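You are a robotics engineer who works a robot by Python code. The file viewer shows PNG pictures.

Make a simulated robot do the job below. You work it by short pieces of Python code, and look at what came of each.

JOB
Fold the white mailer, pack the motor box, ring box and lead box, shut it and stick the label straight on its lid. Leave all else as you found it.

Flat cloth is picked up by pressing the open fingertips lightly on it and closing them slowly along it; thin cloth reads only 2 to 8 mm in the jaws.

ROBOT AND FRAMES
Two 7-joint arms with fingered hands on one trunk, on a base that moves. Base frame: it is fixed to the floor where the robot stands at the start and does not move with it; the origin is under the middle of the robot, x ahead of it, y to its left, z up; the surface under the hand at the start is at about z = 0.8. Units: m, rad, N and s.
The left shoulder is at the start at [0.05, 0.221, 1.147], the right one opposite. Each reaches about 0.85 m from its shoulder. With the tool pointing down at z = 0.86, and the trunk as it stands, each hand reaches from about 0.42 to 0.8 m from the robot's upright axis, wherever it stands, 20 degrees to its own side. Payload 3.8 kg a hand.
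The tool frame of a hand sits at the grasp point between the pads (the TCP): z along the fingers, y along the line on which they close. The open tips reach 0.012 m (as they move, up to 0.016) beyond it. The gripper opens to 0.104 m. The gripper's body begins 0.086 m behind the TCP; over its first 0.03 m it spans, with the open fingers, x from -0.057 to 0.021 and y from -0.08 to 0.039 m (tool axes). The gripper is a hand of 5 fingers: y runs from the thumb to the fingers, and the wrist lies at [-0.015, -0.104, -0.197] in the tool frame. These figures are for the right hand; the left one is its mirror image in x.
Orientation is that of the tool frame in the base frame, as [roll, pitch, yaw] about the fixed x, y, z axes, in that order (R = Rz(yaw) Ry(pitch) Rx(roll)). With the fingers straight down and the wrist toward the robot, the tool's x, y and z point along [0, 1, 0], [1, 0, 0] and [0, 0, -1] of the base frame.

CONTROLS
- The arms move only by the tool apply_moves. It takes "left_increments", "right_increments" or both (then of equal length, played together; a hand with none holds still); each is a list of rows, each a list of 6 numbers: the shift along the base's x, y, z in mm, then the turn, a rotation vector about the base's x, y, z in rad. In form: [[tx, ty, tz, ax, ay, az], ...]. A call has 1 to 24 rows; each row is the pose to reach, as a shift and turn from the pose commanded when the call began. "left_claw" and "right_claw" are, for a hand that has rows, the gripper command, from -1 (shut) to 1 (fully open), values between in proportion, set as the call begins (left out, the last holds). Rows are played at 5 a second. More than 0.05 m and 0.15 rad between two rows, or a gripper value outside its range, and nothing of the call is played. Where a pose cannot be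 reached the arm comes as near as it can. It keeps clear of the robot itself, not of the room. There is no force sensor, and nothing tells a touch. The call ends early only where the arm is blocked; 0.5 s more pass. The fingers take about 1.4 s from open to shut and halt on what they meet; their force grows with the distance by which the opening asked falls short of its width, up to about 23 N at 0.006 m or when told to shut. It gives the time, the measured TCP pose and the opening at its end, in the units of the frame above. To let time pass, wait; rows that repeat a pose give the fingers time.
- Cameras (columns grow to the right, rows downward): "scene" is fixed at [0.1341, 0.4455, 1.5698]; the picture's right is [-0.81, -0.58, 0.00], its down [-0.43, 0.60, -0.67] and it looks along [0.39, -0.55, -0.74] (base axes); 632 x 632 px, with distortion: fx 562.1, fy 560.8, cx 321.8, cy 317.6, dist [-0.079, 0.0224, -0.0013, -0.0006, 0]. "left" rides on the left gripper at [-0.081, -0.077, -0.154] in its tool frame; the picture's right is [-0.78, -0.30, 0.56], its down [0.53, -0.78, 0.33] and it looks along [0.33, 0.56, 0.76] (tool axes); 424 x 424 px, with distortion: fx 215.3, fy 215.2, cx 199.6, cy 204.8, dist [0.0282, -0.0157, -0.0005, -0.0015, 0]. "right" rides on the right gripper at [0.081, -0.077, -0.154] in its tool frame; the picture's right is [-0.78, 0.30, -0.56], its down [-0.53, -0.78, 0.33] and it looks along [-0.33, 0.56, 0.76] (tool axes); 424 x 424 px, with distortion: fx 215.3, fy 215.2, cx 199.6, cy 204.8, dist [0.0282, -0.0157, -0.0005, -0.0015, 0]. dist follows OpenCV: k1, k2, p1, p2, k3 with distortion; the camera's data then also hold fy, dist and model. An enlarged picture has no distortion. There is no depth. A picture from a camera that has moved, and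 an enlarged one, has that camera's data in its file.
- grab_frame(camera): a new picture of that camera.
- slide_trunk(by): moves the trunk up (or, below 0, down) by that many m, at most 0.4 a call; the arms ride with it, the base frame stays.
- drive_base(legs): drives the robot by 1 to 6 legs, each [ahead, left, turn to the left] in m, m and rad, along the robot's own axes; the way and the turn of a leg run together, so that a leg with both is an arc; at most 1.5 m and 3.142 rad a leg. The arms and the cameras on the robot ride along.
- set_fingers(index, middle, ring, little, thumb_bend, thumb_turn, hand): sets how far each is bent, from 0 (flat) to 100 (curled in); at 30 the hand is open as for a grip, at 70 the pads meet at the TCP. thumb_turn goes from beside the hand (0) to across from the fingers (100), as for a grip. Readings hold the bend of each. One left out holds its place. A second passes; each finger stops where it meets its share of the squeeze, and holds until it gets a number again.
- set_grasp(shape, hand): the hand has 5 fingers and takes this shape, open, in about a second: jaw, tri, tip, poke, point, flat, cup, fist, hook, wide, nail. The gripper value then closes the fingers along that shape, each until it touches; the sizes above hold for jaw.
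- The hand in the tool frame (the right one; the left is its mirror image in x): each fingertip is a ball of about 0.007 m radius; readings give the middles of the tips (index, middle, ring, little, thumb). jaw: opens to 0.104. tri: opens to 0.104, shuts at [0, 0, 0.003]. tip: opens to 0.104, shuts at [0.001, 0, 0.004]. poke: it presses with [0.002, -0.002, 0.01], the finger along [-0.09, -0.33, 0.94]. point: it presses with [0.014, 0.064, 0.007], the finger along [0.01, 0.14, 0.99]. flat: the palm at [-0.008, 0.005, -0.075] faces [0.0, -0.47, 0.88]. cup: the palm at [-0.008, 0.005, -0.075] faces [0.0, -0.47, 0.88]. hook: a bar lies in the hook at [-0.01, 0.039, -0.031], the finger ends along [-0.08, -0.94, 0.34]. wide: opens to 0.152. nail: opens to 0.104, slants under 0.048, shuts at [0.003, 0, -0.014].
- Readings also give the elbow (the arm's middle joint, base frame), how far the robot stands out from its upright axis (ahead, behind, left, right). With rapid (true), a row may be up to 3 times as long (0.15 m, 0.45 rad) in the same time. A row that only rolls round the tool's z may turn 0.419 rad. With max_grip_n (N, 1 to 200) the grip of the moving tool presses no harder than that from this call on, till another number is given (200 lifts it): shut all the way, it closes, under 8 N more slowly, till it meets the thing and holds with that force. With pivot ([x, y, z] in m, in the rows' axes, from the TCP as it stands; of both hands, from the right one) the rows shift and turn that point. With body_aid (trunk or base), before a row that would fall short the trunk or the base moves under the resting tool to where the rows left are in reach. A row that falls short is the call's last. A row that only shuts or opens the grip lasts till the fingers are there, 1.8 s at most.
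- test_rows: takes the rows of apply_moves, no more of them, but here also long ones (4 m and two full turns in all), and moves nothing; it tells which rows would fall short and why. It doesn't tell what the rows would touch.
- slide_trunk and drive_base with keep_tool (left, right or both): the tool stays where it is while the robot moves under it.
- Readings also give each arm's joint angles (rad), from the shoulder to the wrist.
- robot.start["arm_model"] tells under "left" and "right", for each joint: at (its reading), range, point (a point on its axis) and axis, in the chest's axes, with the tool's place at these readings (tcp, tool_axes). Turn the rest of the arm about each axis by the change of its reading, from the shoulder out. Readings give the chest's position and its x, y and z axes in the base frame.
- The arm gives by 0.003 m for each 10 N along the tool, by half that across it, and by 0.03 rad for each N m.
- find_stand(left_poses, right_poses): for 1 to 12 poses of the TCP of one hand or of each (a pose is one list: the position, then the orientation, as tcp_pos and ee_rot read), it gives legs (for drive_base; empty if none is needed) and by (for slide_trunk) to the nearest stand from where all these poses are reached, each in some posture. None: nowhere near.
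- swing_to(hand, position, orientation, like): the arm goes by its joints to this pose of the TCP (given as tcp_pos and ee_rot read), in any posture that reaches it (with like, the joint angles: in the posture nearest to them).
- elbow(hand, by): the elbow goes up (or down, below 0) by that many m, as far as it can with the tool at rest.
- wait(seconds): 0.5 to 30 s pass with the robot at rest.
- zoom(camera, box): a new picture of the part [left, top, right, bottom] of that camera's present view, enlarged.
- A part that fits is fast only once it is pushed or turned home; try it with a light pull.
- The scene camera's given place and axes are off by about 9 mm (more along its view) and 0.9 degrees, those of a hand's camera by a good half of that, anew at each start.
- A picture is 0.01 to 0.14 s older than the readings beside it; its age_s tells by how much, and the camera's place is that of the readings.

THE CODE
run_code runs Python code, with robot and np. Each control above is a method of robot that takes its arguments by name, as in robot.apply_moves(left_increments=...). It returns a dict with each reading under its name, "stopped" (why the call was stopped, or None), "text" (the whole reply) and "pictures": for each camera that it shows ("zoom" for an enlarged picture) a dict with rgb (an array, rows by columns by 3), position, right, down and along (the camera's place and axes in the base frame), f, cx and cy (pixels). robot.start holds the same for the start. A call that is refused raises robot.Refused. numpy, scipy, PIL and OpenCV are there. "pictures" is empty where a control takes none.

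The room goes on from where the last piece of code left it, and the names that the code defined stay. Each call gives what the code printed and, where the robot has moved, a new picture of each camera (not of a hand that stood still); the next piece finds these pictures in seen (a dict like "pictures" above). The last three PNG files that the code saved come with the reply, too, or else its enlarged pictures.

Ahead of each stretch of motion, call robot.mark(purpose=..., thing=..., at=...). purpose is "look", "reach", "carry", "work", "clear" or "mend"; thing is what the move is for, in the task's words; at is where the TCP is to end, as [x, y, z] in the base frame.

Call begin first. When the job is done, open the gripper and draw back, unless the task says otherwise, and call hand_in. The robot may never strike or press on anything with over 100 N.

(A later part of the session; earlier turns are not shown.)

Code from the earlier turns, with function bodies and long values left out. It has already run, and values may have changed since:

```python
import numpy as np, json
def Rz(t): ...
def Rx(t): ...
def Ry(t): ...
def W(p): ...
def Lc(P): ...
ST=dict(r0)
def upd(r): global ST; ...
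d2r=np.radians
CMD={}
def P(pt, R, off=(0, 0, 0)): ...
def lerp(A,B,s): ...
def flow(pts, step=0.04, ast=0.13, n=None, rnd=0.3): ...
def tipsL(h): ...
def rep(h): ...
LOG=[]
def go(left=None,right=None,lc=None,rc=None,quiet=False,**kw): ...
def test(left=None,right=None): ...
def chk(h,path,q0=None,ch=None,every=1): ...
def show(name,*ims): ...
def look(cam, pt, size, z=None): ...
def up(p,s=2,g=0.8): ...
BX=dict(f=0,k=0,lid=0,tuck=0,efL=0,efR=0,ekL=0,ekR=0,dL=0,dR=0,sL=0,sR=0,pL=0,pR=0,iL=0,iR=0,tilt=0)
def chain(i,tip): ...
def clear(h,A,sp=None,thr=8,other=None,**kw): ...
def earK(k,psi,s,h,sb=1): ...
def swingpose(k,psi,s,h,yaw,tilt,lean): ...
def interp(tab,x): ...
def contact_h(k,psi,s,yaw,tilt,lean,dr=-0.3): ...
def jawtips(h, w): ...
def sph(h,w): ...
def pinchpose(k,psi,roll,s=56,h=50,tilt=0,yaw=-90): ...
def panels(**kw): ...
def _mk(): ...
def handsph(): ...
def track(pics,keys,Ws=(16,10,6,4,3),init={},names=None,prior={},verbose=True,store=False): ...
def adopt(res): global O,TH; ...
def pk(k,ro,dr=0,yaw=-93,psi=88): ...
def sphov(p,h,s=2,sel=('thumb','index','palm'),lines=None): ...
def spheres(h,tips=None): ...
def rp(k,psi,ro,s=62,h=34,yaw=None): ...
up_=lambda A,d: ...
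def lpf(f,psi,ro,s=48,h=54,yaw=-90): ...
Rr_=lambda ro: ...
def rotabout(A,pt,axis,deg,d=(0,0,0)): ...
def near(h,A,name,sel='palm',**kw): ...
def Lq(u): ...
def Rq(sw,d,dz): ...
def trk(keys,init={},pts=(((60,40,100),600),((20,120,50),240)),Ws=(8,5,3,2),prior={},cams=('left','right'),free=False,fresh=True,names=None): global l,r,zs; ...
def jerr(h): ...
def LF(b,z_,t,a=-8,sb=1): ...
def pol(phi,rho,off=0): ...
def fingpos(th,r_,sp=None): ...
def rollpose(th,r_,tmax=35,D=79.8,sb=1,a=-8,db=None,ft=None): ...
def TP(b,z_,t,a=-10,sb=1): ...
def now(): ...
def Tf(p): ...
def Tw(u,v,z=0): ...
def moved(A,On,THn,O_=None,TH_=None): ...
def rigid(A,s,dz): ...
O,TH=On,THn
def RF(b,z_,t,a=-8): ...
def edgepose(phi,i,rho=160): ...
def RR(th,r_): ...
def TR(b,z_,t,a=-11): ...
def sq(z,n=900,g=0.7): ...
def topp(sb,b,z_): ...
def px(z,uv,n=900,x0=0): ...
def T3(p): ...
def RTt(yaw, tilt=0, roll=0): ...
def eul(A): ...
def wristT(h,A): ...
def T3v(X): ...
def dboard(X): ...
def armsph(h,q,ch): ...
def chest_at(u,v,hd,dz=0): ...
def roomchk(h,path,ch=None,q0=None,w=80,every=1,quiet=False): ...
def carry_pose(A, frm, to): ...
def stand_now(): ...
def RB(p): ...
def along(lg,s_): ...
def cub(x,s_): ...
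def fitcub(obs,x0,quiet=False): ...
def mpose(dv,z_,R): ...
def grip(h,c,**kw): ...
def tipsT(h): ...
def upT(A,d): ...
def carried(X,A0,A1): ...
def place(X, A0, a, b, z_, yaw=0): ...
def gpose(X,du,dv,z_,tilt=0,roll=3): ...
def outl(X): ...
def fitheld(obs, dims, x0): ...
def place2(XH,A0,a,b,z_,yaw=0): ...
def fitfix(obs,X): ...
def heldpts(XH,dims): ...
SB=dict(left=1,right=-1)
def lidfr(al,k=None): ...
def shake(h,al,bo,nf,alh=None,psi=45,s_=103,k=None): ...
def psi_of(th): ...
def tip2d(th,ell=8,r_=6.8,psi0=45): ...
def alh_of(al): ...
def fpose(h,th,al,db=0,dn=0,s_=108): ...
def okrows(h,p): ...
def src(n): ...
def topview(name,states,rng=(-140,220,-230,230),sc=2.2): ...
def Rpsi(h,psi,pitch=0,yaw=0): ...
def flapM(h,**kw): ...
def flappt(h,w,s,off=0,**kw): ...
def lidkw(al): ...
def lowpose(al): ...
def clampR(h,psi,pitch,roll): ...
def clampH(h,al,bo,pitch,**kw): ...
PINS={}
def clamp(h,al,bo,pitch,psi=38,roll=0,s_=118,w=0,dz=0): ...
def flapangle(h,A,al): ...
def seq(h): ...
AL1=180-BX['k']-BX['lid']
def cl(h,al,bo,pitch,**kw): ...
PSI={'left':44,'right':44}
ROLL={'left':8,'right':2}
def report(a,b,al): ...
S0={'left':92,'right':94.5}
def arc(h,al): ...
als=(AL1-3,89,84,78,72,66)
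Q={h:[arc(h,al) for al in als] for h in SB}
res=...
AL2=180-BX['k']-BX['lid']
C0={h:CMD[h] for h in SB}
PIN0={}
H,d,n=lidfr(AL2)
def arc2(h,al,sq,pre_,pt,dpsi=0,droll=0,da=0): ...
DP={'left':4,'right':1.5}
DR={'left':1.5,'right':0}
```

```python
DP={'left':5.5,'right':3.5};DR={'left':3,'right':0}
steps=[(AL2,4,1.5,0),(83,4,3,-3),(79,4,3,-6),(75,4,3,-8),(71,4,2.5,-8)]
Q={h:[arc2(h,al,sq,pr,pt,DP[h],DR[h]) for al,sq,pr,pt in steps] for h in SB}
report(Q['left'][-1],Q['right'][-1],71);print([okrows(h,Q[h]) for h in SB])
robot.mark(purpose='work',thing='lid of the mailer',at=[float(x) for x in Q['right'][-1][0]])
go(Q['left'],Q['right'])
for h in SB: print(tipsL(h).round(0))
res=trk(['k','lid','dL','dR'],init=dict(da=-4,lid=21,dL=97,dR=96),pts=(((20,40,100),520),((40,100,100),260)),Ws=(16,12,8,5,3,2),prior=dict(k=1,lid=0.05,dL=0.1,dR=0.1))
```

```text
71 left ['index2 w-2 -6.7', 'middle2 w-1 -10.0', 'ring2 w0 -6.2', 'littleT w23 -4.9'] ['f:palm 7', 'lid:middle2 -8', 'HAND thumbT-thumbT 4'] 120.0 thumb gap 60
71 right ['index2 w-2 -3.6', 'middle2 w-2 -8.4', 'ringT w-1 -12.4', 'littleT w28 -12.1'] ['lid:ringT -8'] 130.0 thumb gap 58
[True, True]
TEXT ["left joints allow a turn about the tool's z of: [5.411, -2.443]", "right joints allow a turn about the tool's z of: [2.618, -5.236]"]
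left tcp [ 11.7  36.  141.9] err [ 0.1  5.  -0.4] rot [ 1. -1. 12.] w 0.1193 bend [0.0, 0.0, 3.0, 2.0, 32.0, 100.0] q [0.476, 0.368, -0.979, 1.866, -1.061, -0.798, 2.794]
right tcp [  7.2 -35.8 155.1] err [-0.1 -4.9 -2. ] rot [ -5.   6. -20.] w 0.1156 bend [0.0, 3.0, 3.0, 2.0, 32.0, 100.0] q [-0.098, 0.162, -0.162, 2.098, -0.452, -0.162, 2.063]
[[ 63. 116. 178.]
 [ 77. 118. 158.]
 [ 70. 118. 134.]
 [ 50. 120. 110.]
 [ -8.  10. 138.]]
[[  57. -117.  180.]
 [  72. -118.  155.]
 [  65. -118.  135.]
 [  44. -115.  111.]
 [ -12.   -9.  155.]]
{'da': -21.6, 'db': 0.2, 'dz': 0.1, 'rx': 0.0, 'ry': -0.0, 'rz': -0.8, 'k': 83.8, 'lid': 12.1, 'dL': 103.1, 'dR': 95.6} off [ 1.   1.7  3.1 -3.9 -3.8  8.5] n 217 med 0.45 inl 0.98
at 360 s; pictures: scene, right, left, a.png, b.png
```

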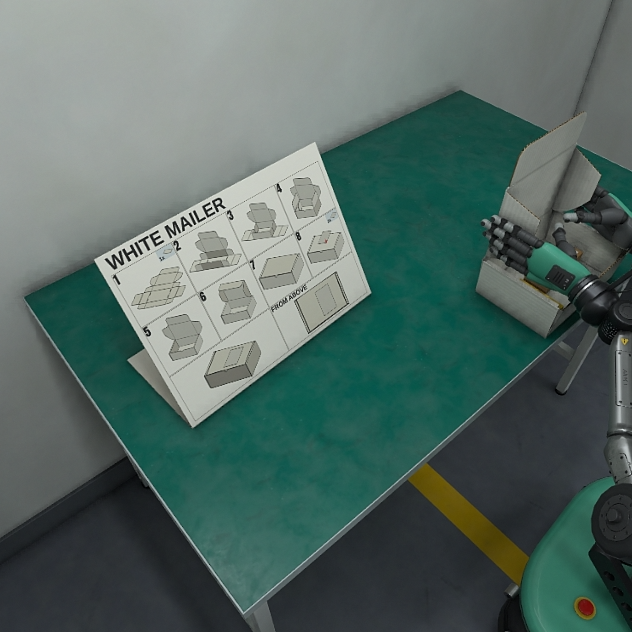

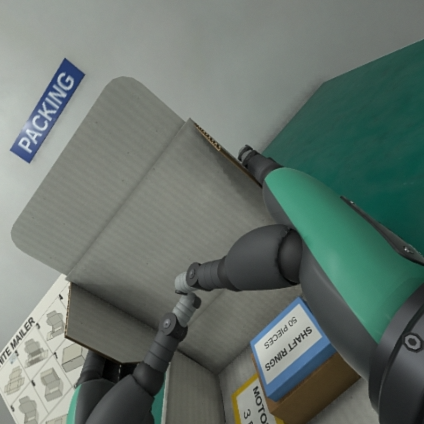

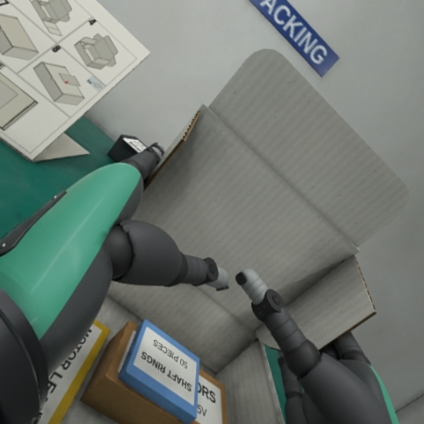

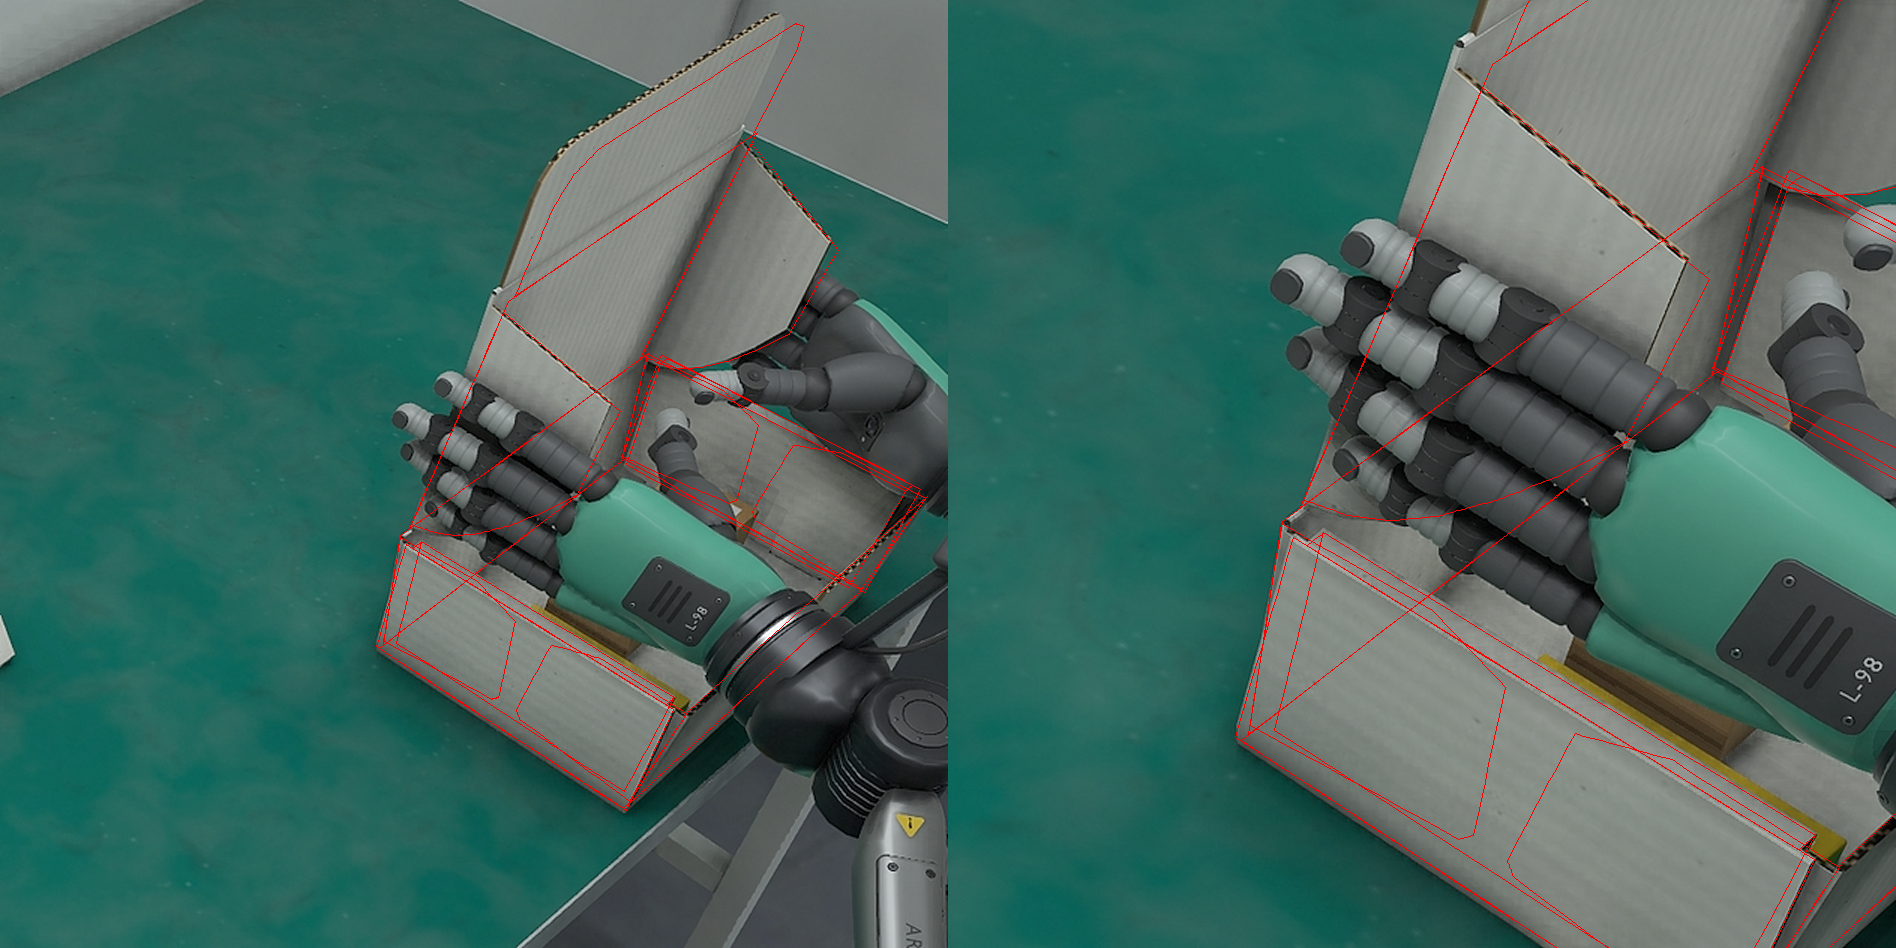

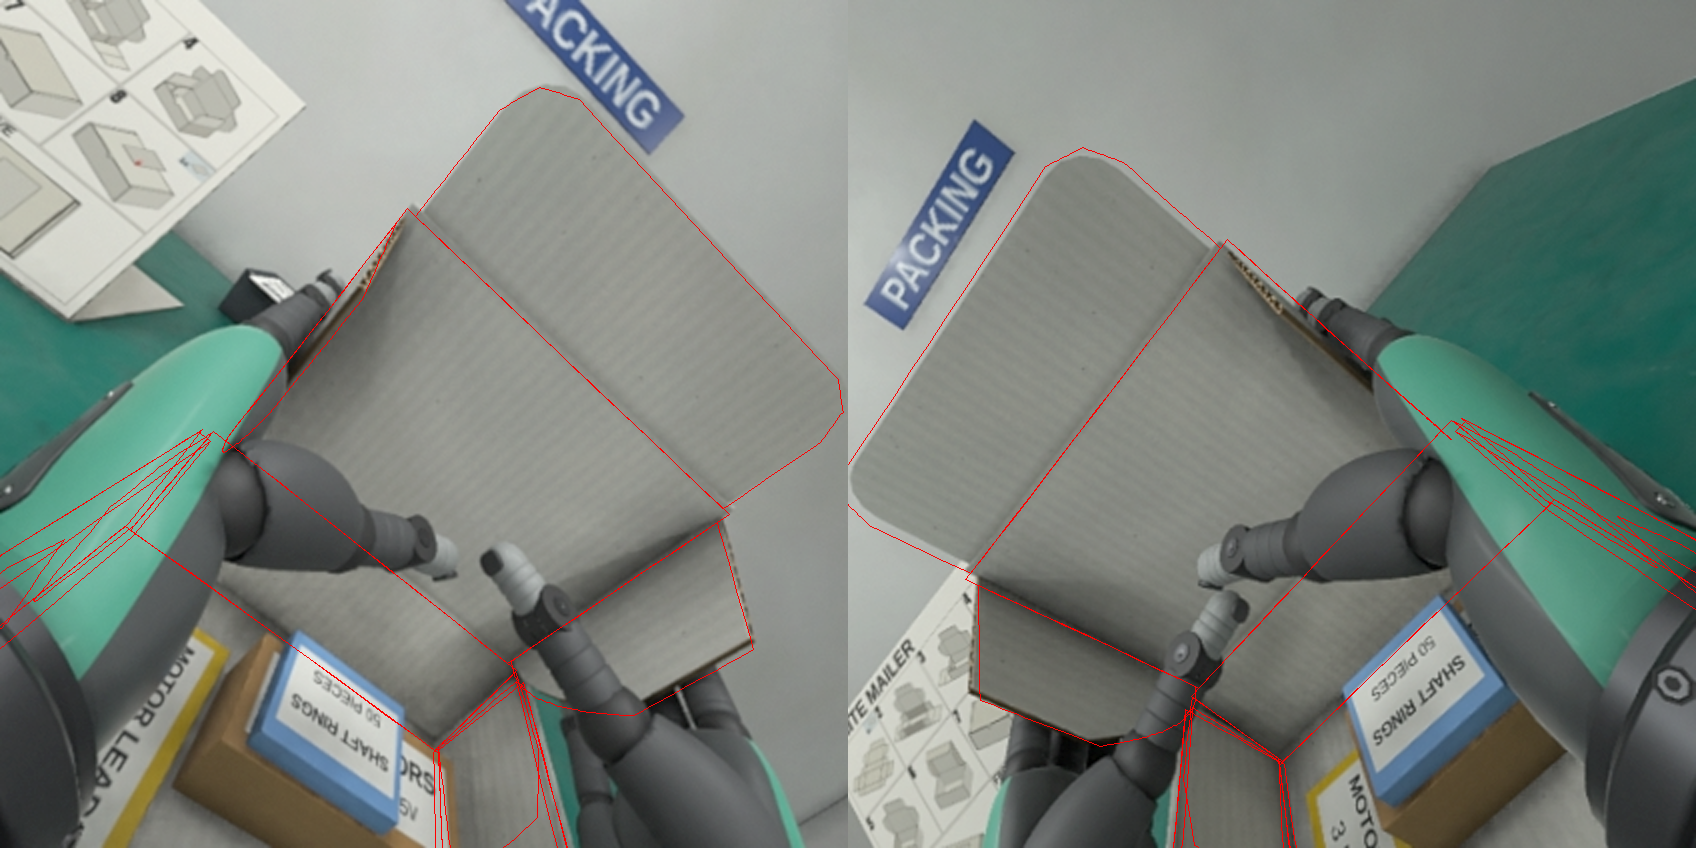

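```python
res=trk(['k','lid','dL','dR'],init=dict(da=-22,lid=9,dL=100,dR=96),Ws=(8,5,3,2),prior=dict(k=1,lid=0.05,dL=0.1,dR=0.1,dz=0.3,rx=1,ry=1),fresh=False,free=True)
z1=look('scene',[55,115,82],110);z2=look('scene',[55,-112,82],110);z3=look('right',[55,112,80],110);z4=look('left',[55,-112,80],110)
show('c',up(z1,1.4),up(z2,1.4));show('b',up(z3,2),up(z4,2))
```

```text
{'da': -22.1, 'db': 2.6, 'dz': 0.8, 'rx': 0.5, 'ry': -0.1, 'rz': -0.7, 'k': 84.9, 'lid': 7.6, 'dL': 98.8, 'dR': 92.8} off [ 1.2 -0.3  1.4  1.6 -1.   0.5] n 228 med 0.33 inl 1.00
at 362 s; pictures: a.png, c.png, b.png
```

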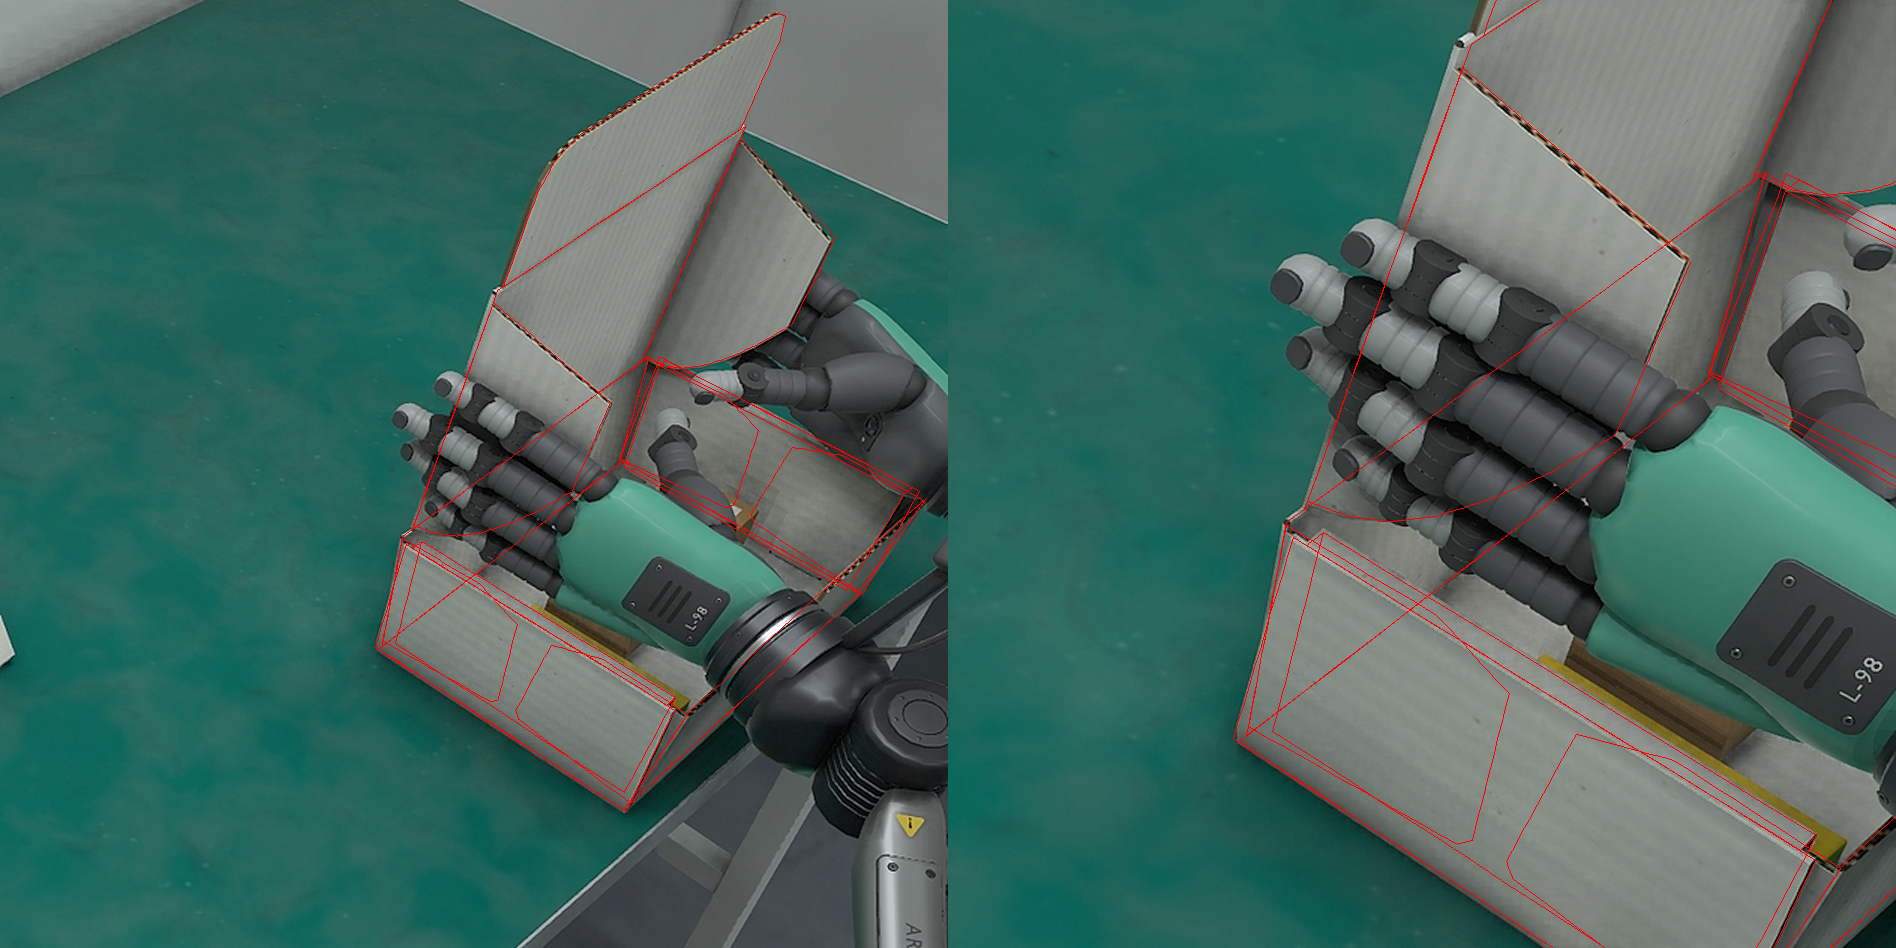

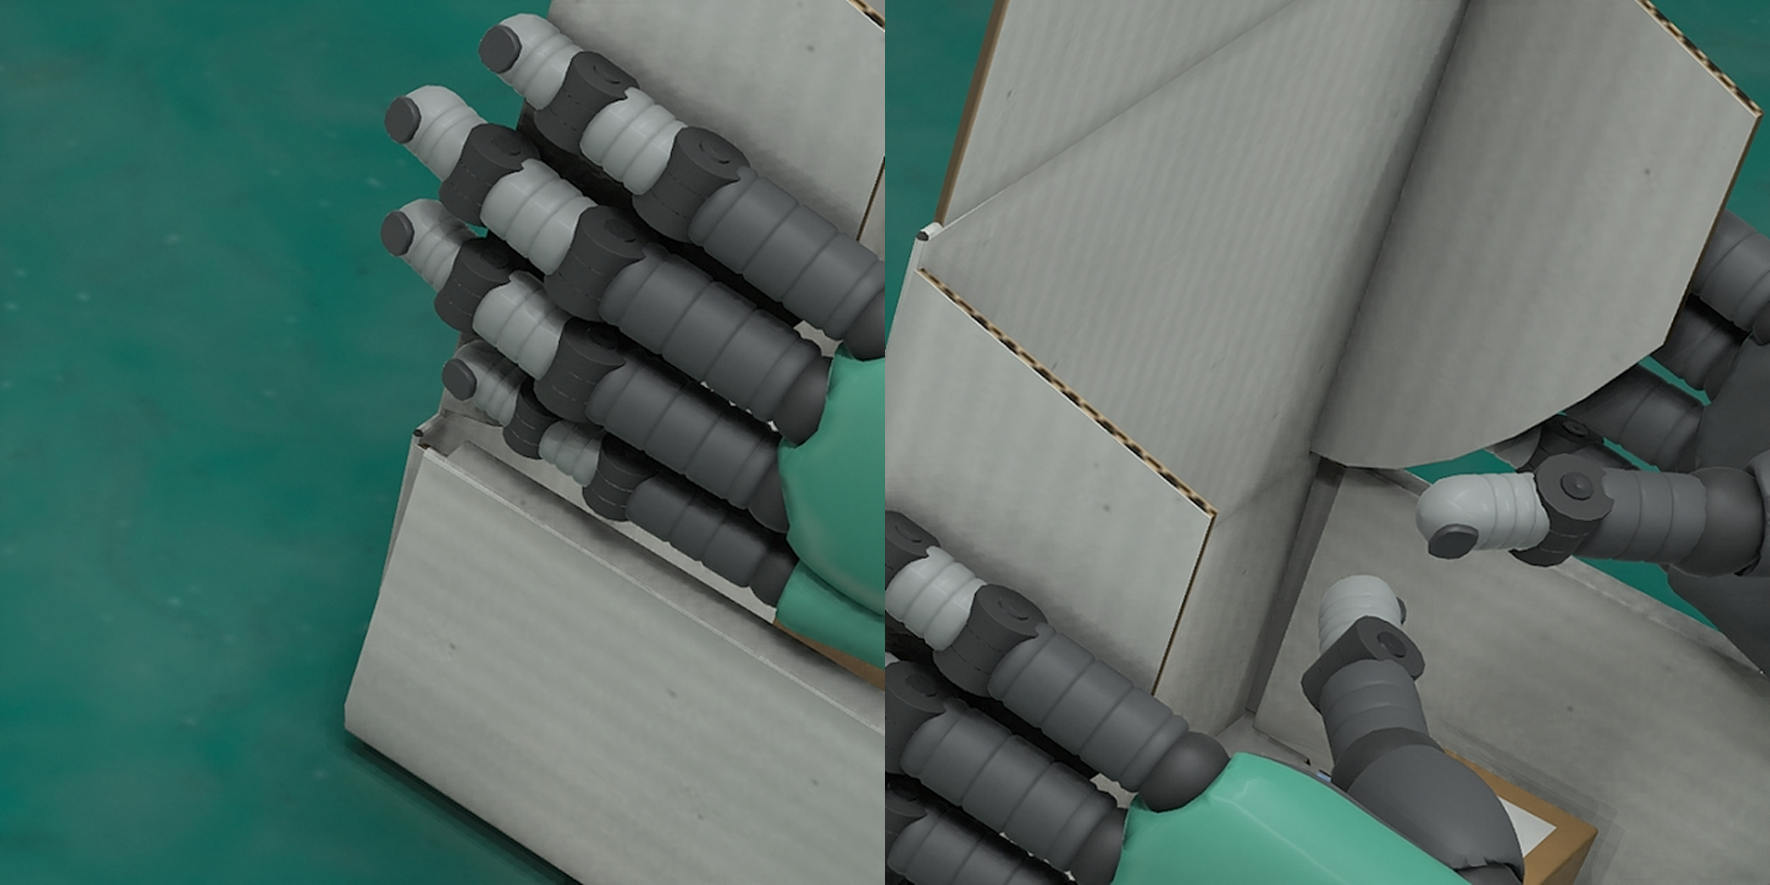

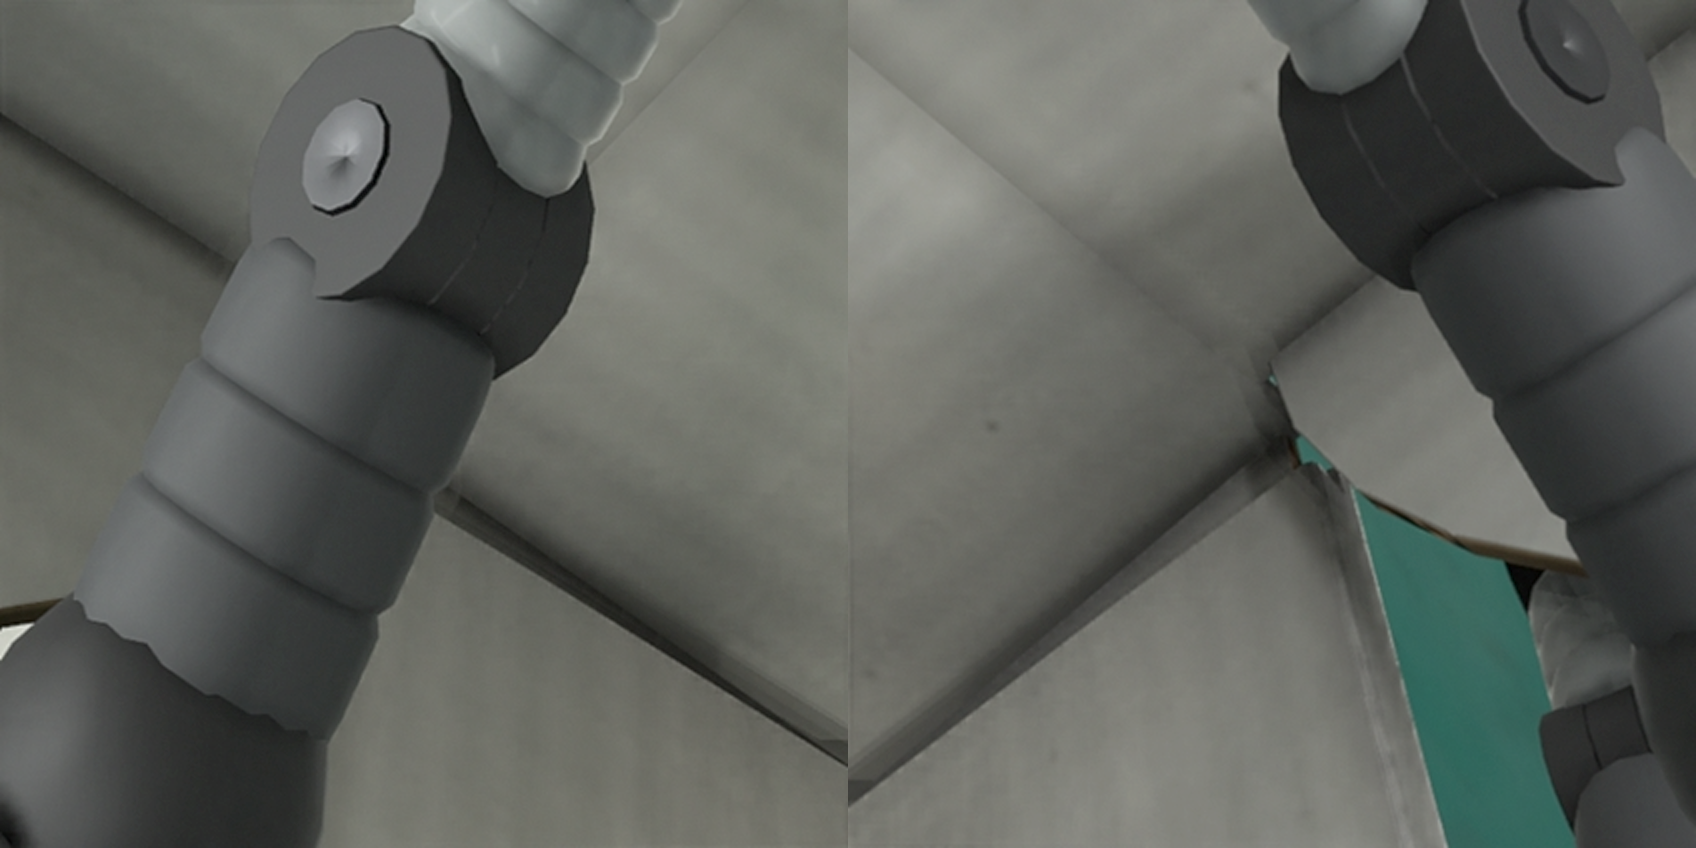

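```python
old=dict(res)
res=trk(['k','lid','dL','dR'],init=old,pts=(((20,40,100),520),((40,100,100),260)),Ws=(6,4,3,2),prior=dict(k=1,lid=0.05,dL=0.1,dR=0.1,dz=0.3,rx=1,ry=1),free=True)
for h in SB: print(np.array(ST[h+'_fingertips'])*1000)
for c,s in LOG[-5:]:
    print([( (np.array(s[h+'_tcp_pos'])-c[h][0])@Rz(TH)*1000).round(1).tolist() for h in SB],[ (np.array(s[h+'_fingertips'])[:4,0]*1000).round(1).tolist() for h in SB])
```

```text
{'da': -26.2, 'db': 4.5, 'dz': 4.4, 'rx': 1.7, 'ry': -0.3, 'rz': -0.1, 'k': 85.5, 'lid': 2.6, 'dL': 95.1, 'dR': 94.2} off [ 0.4  0.2  0.3  1.  -0.3 -0.3] n 221 med 0.22 inl 1.00
[[-13.1  97.5 -26.3]
 [  9.  104.4 -17.4]
 [ 31.8  93.7 -20.7]
 [ 52.3  74.9 -34.6]
 [ -3.8 -32.5   6.3]]
[[ 14.9  95.1 -23.2]
 [-11.9 102.4 -14.9]
 [-30.8  95.  -20.9]
 [-51.9  75.2 -35. ]
 [  3.4 -32.2   5.9]]
[[0.7, 2.0, 0.6], [-0.7, 0.3, -0.2]] [[-7.0, 10.8, 32.5, 53.4], [6.0, -10.7, -27.0, -43.4]]
[[1.8, 1.7, 0.8], [-1.0, 1.7, 0.1]] [[-12.0, 9.2, 32.5, 49.9], [11.6, -10.5, -32.0, -53.2]]
[[-0.0, 1.6, -0.0], [-0.0, -1.3, -1.6]] [[-12.7, 9.2, 32.5, 53.6], [13.5, -10.5, -31.5, -53.2]]
[[-0.6, 1.2, 0.8], [-0.4, -1.5, 0.9]] [[-5.7, 11.1, 32.5, 52.3], [4.0, -11.9, -30.6, -52.5]]
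[[0.1, 5.0, -0.4], [-0.1, -4.9, -2.0]] [[-13.1, 9.0, 31.8, 52.3], [14.9, -11.9, -30.8, -51.9]]
at 362 s; pictures: a.png, b.png
```

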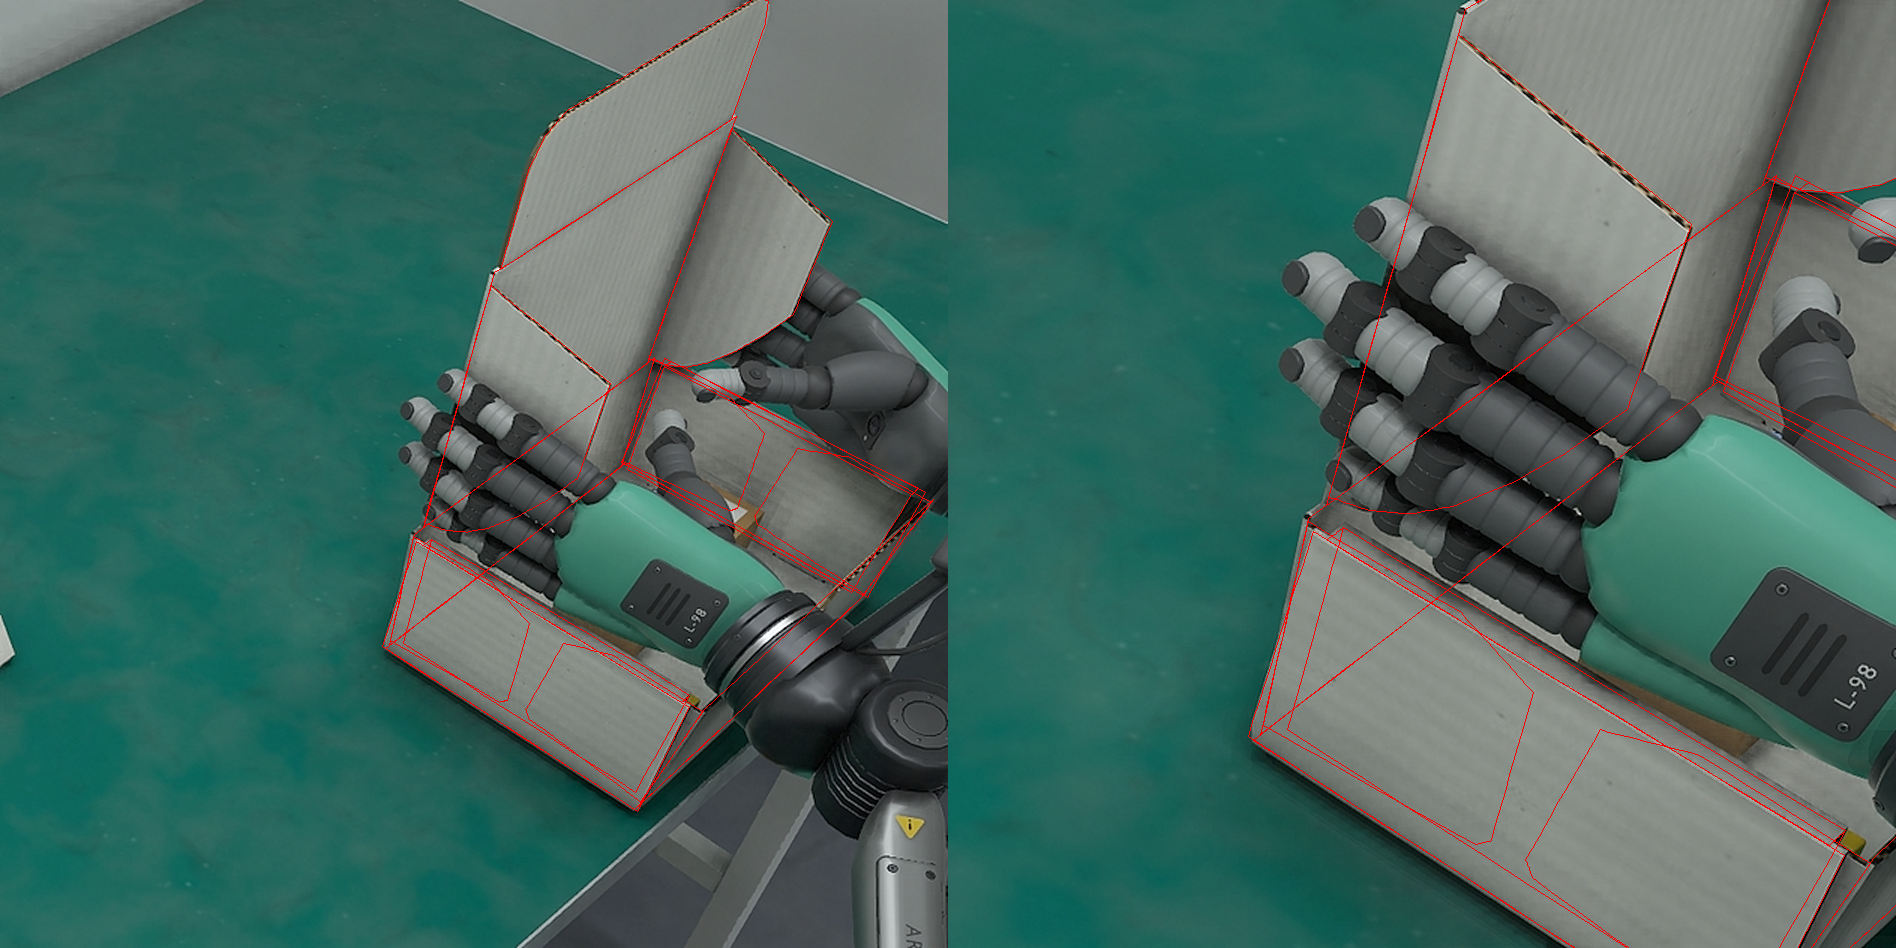

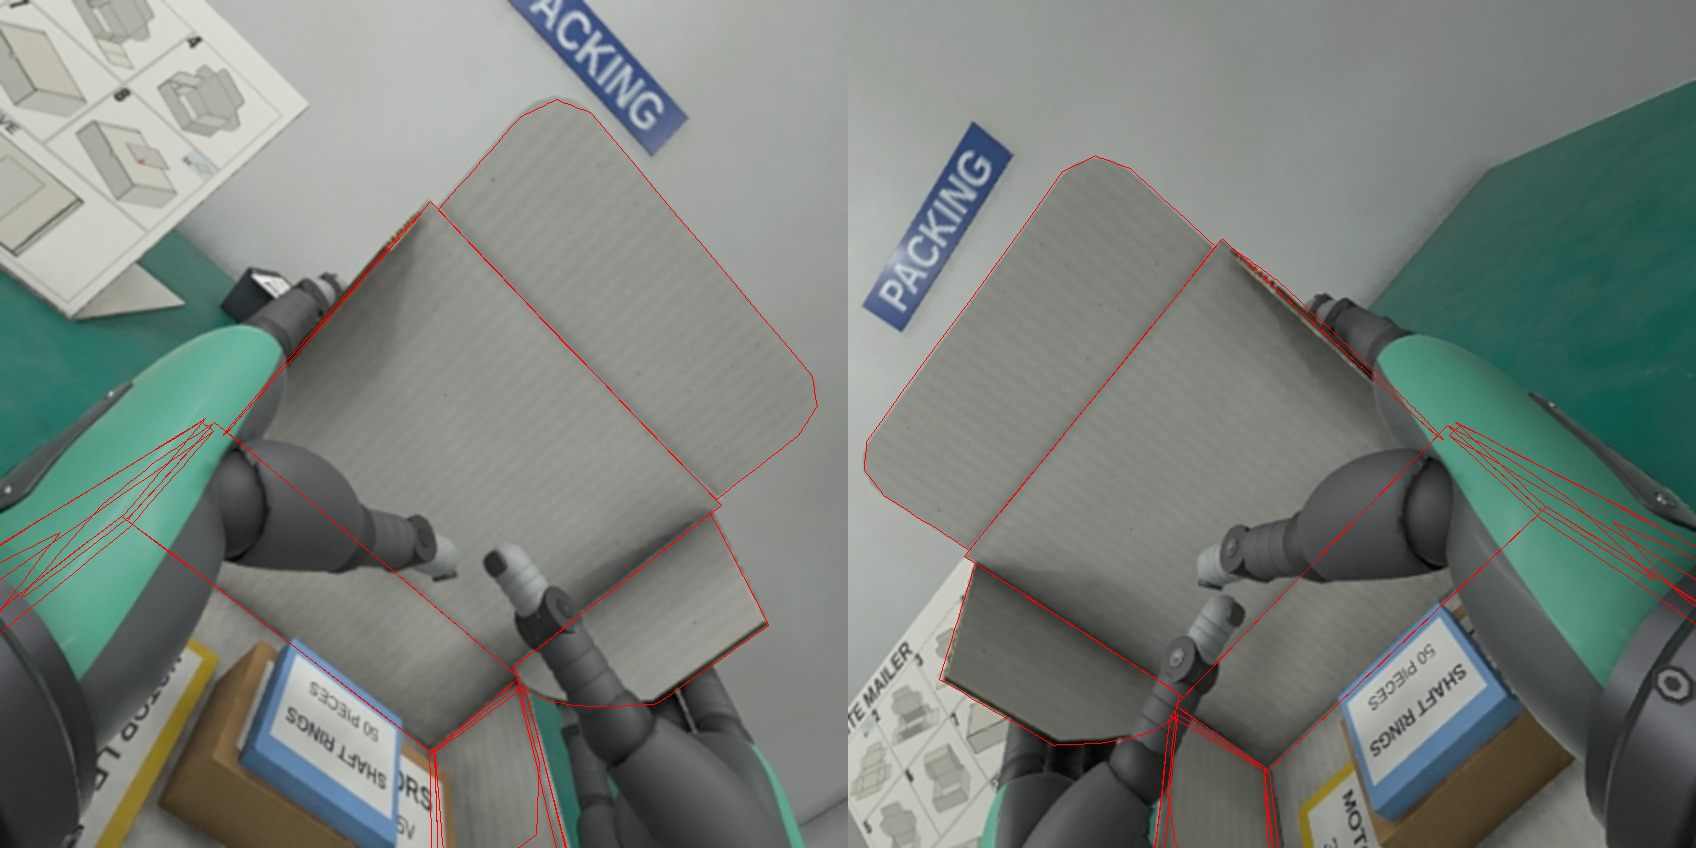

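```python
lift=dict(res);adopt(res);BX.update(k=84.6,lid=3.5);AL3=180-BX['k']-BX['lid']
SHIFT=np.array([65,8,0.])
def hookR(p,roll,yaw=0):
    R0=np.c_[[0,1,0],[0,0,1],[1,0,0]].astype(float)
    return Rz(TH+d2r(yaw))@Ry(d2r(p))@Rx(-d2r(roll))@R0
print((Rz(-TH)@hookR(20,15)).round(2))
HK=jawtips('right',65).copy();HK[4]=[3,-90,-18];SH=spheres('right',HK)
def hookpose(al,p,roll,yaw=0,db=0,dz=0,da=0,tips=None,sp_=None):
    tips=HK if tips is None else tips;R=hookR(p,roll,yaw);c=chain(0,tips[0]);H,d,n=lidfr(al)
    Rl=Rz(-TH)@R;crook=np.array(c[2])*0.6+np.array(c[3])*0.4;ax=Rl@(np.array(c[3])-np.array(c[2]));nn=np.cross(ax,[0,1,0]);nn/=np.linalg.norm(nn);nn*=np.sign(nn[2])
    e=H+228*d+nn*8.0;t=e-Rl@crook;t[1]=-(111.85+8-4.5)-(Rl@tips[4])[1]+db;t+=[da,0,dz]
    return (W(t),R),np.degrees(np.arctan2(nn[0],nn[2]))
def hookrep(A,al,s,tips):
    H,d,n=lidfr(al);X=Lc(tips/1000@A[1].T+A[0]);print('  tips (w,s,b)',[(round((x-H)@n),round((x-H)@d),round(x[1])) for x in X],clear('right',A,sp=s,thr=8,dR=96,lid=180-BX['k']-al))
for p,roll,yaw in((20,15,0),(15,15,10),(12,18,15),(15,20,20)):
    A,sl=hookpose(AL3,p,roll,yaw);print(p,roll,yaw,'normal tilt %.0f'%sl,Lc(A[0]).round(0));hookrep(A,AL3,SH,HK)
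    chk('right',flow([CMD['right'],(A[0]+Rz(TH)@SHIFT/1000,A[1])],n=8),every=100)
print(robot.start['arm_model']['right']['range'])
```

```text
O [ 0.244 -0.441  0.799] TH -10.21 edge a -94.8
[[-0.09  0.33  0.94]
 [ 0.97  0.26 -0.  ]
 [-0.24  0.91 -0.34]]
20 15 0 normal tilt 22 [ 87. -95. 278.]
  tips (w,s,b) [(-13, 232, -79), (-15, 236, -95), (-12, 242, -111), (3, 250, -126), (50, 121, -115)] ['tuck:index2 -0', 'dR:thumb2 0']
0 [-0.02  0.24 -0.18  2.1  -0.51 -0.22  1.98] e0.0 elb [-466. -210.   62.] wr [-160. -116.  136.]
7 [ 0.65  0.74 -0.57  1.96 -0.62 -0.56  1.12] e0.0 elb [-313. -327.  163.] wr [ -67. -128.  254.]
15 15 10 normal tilt 17 [ 92. -88. 277.]
  tips (w,s,b) [(-12, 233, -70), (-17, 237, -86), (-17, 243, -102), (-3, 250, -119), (33, 118, -115)] ['tuck:index2 -0', 'dR:thumbT -2']
0 [-0.02  0.22 -0.17  2.08 -0.52 -0.17  1.99] e0.0 elb [-467. -204.   61.] wr [-157. -117.  130.]
7 [ 0.57  0.68 -0.45  1.86 -0.9  -0.23  1.38] e0.0 elb [-323. -316.  146.] wr [ -48. -159.  235.]
12 18 15 normal tilt 14 [ 96. -82. 278.]
  tips (w,s,b) [(-12, 234, -61), (-17, 239, -76), (-19, 246, -92), (-7, 252, -110), (22, 118, -115)] ['tuck:index2 -0', 'dR:thumbT -3']
0 [-0.02  0.21 -0.16  2.07 -0.53 -0.14  1.98] e0.0 elb [-467. -201.   60.] wr [-156. -117.  127.]
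7 [ 0.51  0.5  -0.26  1.78 -1.1   0.08  1.41] e0.0 elb [-326. -275.  116.] wr [ -32. -174.  227.]
15 20 20 normal tilt 17 [ 97. -76. 279.]
  tips (w,s,b) [(-12, 233, -52), (-19, 239, -66), (-22, 246, -81), (-12, 254, -100), (20, 122, -115)] ['tuck:index2 -0', 'dR:thumbT -3']
0 [-0.02  0.22 -0.17  2.06 -0.52 -0.13  1.99] e0.0 elb [-465. -205.   61.] wr [-154. -120.  126.]
7 [ 0.59  0.61 -0.33  1.75 -1.04  0.13  1.48] e0.0 elb [-315. -301.  139.] wr [ -23. -188.  240.]
[[-1.15192, 2.96706], [-0.40143, 2.56563], [-2.56563, 2.56563], [0.03491, 2.51327], [-2.86234, 2.86234], [-2.00713, 2.00713], [-3.00197, 3.00197]]
at 362 s; pictures: none, as the robot has not moved
```

```python
SP_={h:spheres(h) for h in SB}
def sh(A,v): return (A[0]+Rz(TH)@np.array(v,float)/1000,A[1])
KB=dict(da=65,db=8)
L1=sh(CMD['left'],[65,8+3,-6]);R1=sh(CMD['right'],[65,8-1,-1.5])
QL=[lerp(CMD['left'],L1,s) for s in(0.25,0.7,1)];QR=[lerp(CMD['right'],R1,s) for s in(0.25,0.7,1)]
def guide(al,bo,pt,s_=100,w=0,psi=46,roll=6,dz=0): return clamp('left',al,bo,pt,psi=psi,roll=roll,s_=s_,w=w,dz=dz)
L2=sh(L1,[0,34,2]);L3=sh(guide(AL3,42,12,w=-2),SHIFT)
A,sl=hookpose(AL3,20,15,0,db=-66,dz=20);PRE=sh(A,SHIFT)
R2=sh(R1,[-18,-42,3]);m=lerp(R1,PRE,0.3);R3=(W(Lc(R1[0])+[-38,-85,30]),m[1]);m=lerp(R1,PRE,0.72);R4=(W([Lc(R1[0])[0]-20,Lc(PRE[0])[1]-8,Lc(PRE[0])[2]-35]),m[1])
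R2=(R2[0],lerp(R1,PRE,0.08)[1])
QR+=flow([R1,R2,R3,R4,PRE],step=0.035,ast=0.135)
nl=len(QR)-3;QL+=flow([L1,L2,L3],n=6);QL+=[QL[-1]]*(len(QR)-len(QL))
for i,(a,b) in enumerate(zip(QL,QR)):
    th=95 if i<3 else 70 if i==3 else 50
    print(i,Lc(a[0]).round(0),Lc(b[0]).round(0),clear('left',a,sp=SP_['left'],thr=8,other=(b,SP_['right']),dL=max(th,62),**KB) if i>2 else '',clear('right',b,sp=SP_['right'],thr=12,dR=th,**KB) if i>2 else '')
print(okrows('left',QL),okrows('right',QR));chk('right',QR,every=4);chk('left',QL,every=20);test(QL,QR)
print(clear('right',PRE,sp=SH,thr=20,dR=50,**KB))
```

```text
0 [ 54.  29. 141.] [ 50. -34. 157.]  
1 [ 83.  34. 138.] [ 79. -30. 156.]  
2 [103.  38. 136.] [ 99. -28. 156.]  
3 [103.  61. 138.] [ 85. -59. 158.] ['f:wrist -0', 'efL:wrist 2', 'dL:index0 -8', 'sL:palm 1', 'pL:palm -1', 'iL:palm 2'] ['dR:index1 2']
4 [104.  73. 146.] [ 76. -79. 164.] ['dL:index0 -10'] ['dR:index2 0']
5 [106.  77. 155.] [ 70. -93. 173.] ['dL:index0 -6'] []
6 [109.  81. 166.] [  64. -108.  183.] ['dL:index0 -5'] []
7 [111.  84. 177.] [  64. -118.  195.] ['dL:index0 -2'] []
8 [113.  88. 188.] [  66. -127.  207.] ['dL:index0 3'] []
9 [113.  88. 188.] [  69. -135.  221.] ['dL:index0 3'] []
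10 [113.  88. 188.] [  72. -143.  234.] ['dL:index0 3'] []
11 [113.  88. 188.] [  75. -151.  247.] ['dL:index0 3'] []
12 [113.  88. 188.] [  82. -156.  258.] ['dL:index0 3'] []
13 [113.  88. 188.] [  95. -159.  270.] ['dL:index0 3'] []
14 [113.  88. 188.] [ 114. -157.  280.] ['dL:index0 3'] []
15 [113.  88. 188.] [ 133. -155.  289.] ['dL:index0 3'] []
16 [113.  88. 188.] [ 152. -153.  298.] ['dL:index0 3'] []
True True
0 [-0.03  0.18 -0.18  2.04 -0.43 -0.15  2.07] e0.0 elb [-470. -192.   59.] wr [-157. -109.  115.]
4 [ 0.05  0.33 -0.13  1.99 -0.44 -0.17  2.04] e0.0 elb [-445. -236.   69.] wr [-132. -153.  128.]
8 [ 0.02  0.6  -0.08  2.14 -0.54 -0.29  1.87] e0.0 elb [-446. -306.  103.] wr [-146. -193.  181.]
12 [ 0.15  0.89 -0.13  2.18 -0.57 -0.43  1.65] e0.0 elb [-414. -367.  160.] wr [-134. -211.  236.]
16 [ 0.63  0.94 -0.49  1.97 -0.55 -0.48  1.24] e0.0 elb [-335. -369.  198.] wr [ -67. -195.  274.]
0 [ 0.51  0.35 -0.97  1.81 -1.05 -0.76  2.81] e0.0 elb [-346.  377.   90.] wr [-152.  113.  113.]
16 [ 0.77  0.46 -0.89  1.9  -0.23 -0.98  2.49] e0.0 elb [-289.  411.  139.] wr [-96. 158. 224.]
every row is in reach
left fingertips at the last pose, as now bent (base frame): [[0.441, -0.303, 1.001], [0.446, -0.305, 0.973], [0.432, -0.301, 0.954], [0.406, -0.298, 0.938], [0.348, -0.398, 0.992]]
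right fingertips at the last pose, as now bent (base frame): [[0.381, -0.584, 1.186], [0.387, -0.606, 1.197], [0.379, -0.633, 1.197], [0.354, -0.651, 1.192], [0.361, -0.621, 1.065]]
[]
at 362 s; pictures: scene, right
```

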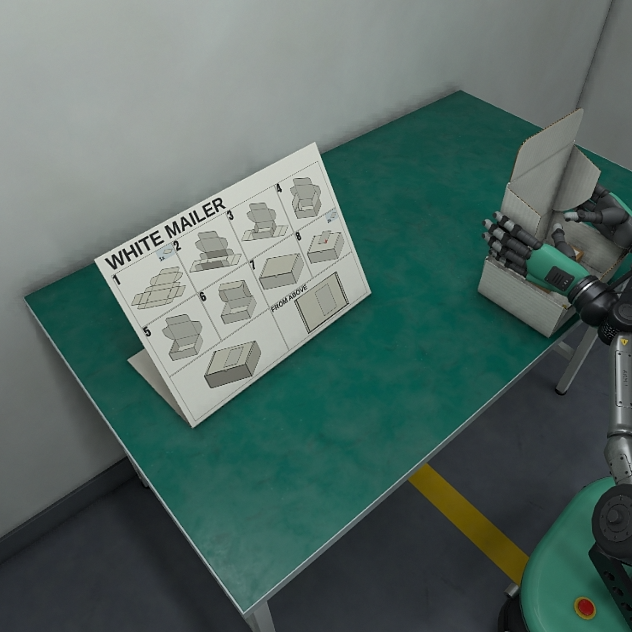

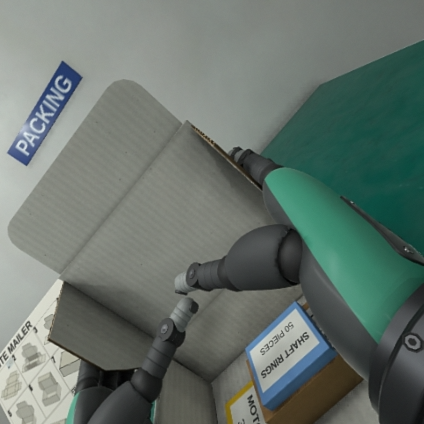

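```python
def pitched(h,A,deg):
    pin=A[0]+A[1]@PINS[h]/1000;Rr=Rz(TH)@Ry(d2r(deg))@Rz(-TH);return (pin+Rr@(A[0]-pin),Rr@A[1])
L1=pitched('left',sh(CMD['left'],[65,8+3,-6]),4);R1=pitched('right',sh(CMD['right'],[65,8-1,-1.5]),4)
QL=[lerp(CMD['left'],L1,s) for s in(0.25,0.7,1)];QR=[lerp(CMD['right'],R1,s) for s in(0.25,0.7,1)]
L2=sh(L1,[0,38,2])
R2=(sh(R1,[-6,-54,2])[0],lerp(R1,PRE,0.08)[1]);R3=(W(Lc(R1[0])+[-30,-90,30]),lerp(R1,PRE,0.3)[1]);R4=(W([Lc(R1[0])[0]-10,Lc(PRE[0])[1]-6,Lc(PRE[0])[2]-35]),lerp(R1,PRE,0.72)[1])
QR+=flow([R1,R2,R3,R4,PRE],step=0.035,ast=0.14)
QL+=[lerp(L1,L2,0.65)]+flow([lerp(L1,L2,0.65),sh(L2,[0,4,6]),L3],n=6);QL+=[QL[-1]]*(len(QR)-len(QL))
for i,(a,b) in enumerate(zip(QL,QR)):
    th=95 if i<3 else 65 if i==3 else 50
    if i>1: print(i,clear('left',a,sp=SP_['left'],thr=8,other=(b,SP_['right']),dL=max(th,62),**KB),clear('right',b,sp=SP_['right'],thr=12,dR=th,**KB))
assert okrows('left',QL) and okrows('right',QR)
robot.mark(purpose='mend',thing='mailer and its lid',at=[float(x) for x in PRE[0]])
go(QL,QR)
upd(robot.set_fingers(hand='right',index=48,middle=50,ring=48,little=40,thumb_bend=2))
rep('right');print(np.array(ST['right_fingertips'])*1000)
res=trk(['k','lid','dL','dR'],init=dict(da=65,db=6,dL=62,dR=50),pts=(((100,20,140),600),((100,100,100),260)),Ws=(14,10,8,5,3,2),prior=dict(k=1,lid=0.1,dL=0.05,dR=0.05))
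```

```text
2 ['lid:middle2 -8', 'dL:index0 -10', 'HAND thumbT-thumbT 10'] ['lid:middle2 -2', 'dR:littleT -3']
3 ['dL:middle0 -9'] ['dR:index0 -2']
4 ['dL:index0 -7'] ['dR:index1 7']
5 ['dL:index0 -3'] []
6 ['dL:index0 -2'] []
7 ['dL:index0 -2'] []
8 ['dL:index0 -0'] []
9 ['dL:index0 3'] []
10 ['dL:index0 3'] []
11 ['dL:index0 3'] []
12 ['dL:index0 3'] []
13 ['dL:index0 3'] []
14 ['dL:index0 3'] []
15 ['dL:index0 3'] []
16 ['dL:index0 3'] []
TEXT ["left joints allow a turn about the tool's z of: [1.222, -2.269]", "right joints allow a turn about the tool's z of: [3.665, -0.698]"]
left tcp [113.5  86.9 187.7] err [ 0.2 -0.7 -0. ] rot [ 0.  2. -1.] w 0.114 bend [2.0, 3.0, 3.0, 2.0, 32.0, 100.0] q [0.684, 0.387, -0.784, 1.899, -0.239, -0.956, 2.37]
right tcp [ 150.4 -152.5  297.9] err [-1.4  0.4 -0. ] rot [-2. -4. -3.] w 0.1148 bend [1.0, 3.0, 3.0, 1.0, 32.0, 100.0] q [0.644, 0.948, -0.513, 1.97, -0.583, -0.494, 1.276]
right tcp [ 150.5 -152.6  297.9] err [-1.4  0.3 -0. ] rot [-1. -5. -5.] w 0.1155 bend [35.0, 32.0, 37.0, 23.0, 8.0, 98.0] q [0.642, 0.948, -0.513, 1.97, -0.583, -0.494, 1.276]
[[  7.2  54.8   1.6]
 [-11.8  54.7   8.2]
 [-28.4  48.9   2.5]
 [-47.5  63.6 -22.9]
 [ -2.6 -74.8  -4.9]]
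{'da': 55.1, 'db': -0.2, 'dz': 0.0, 'rx': -0.0, 'ry': -0.0, 'rz': -0.3, 'k': 84.6, 'lid': -0.6, 'dL': 57.0, 'dR': 56.5} off [-1.   1.6  2.   0.3 -0.2  1. ] n 205 med 0.26 inl 1.00
at 367 s; pictures: scene, right, left, a.png, b.png
```

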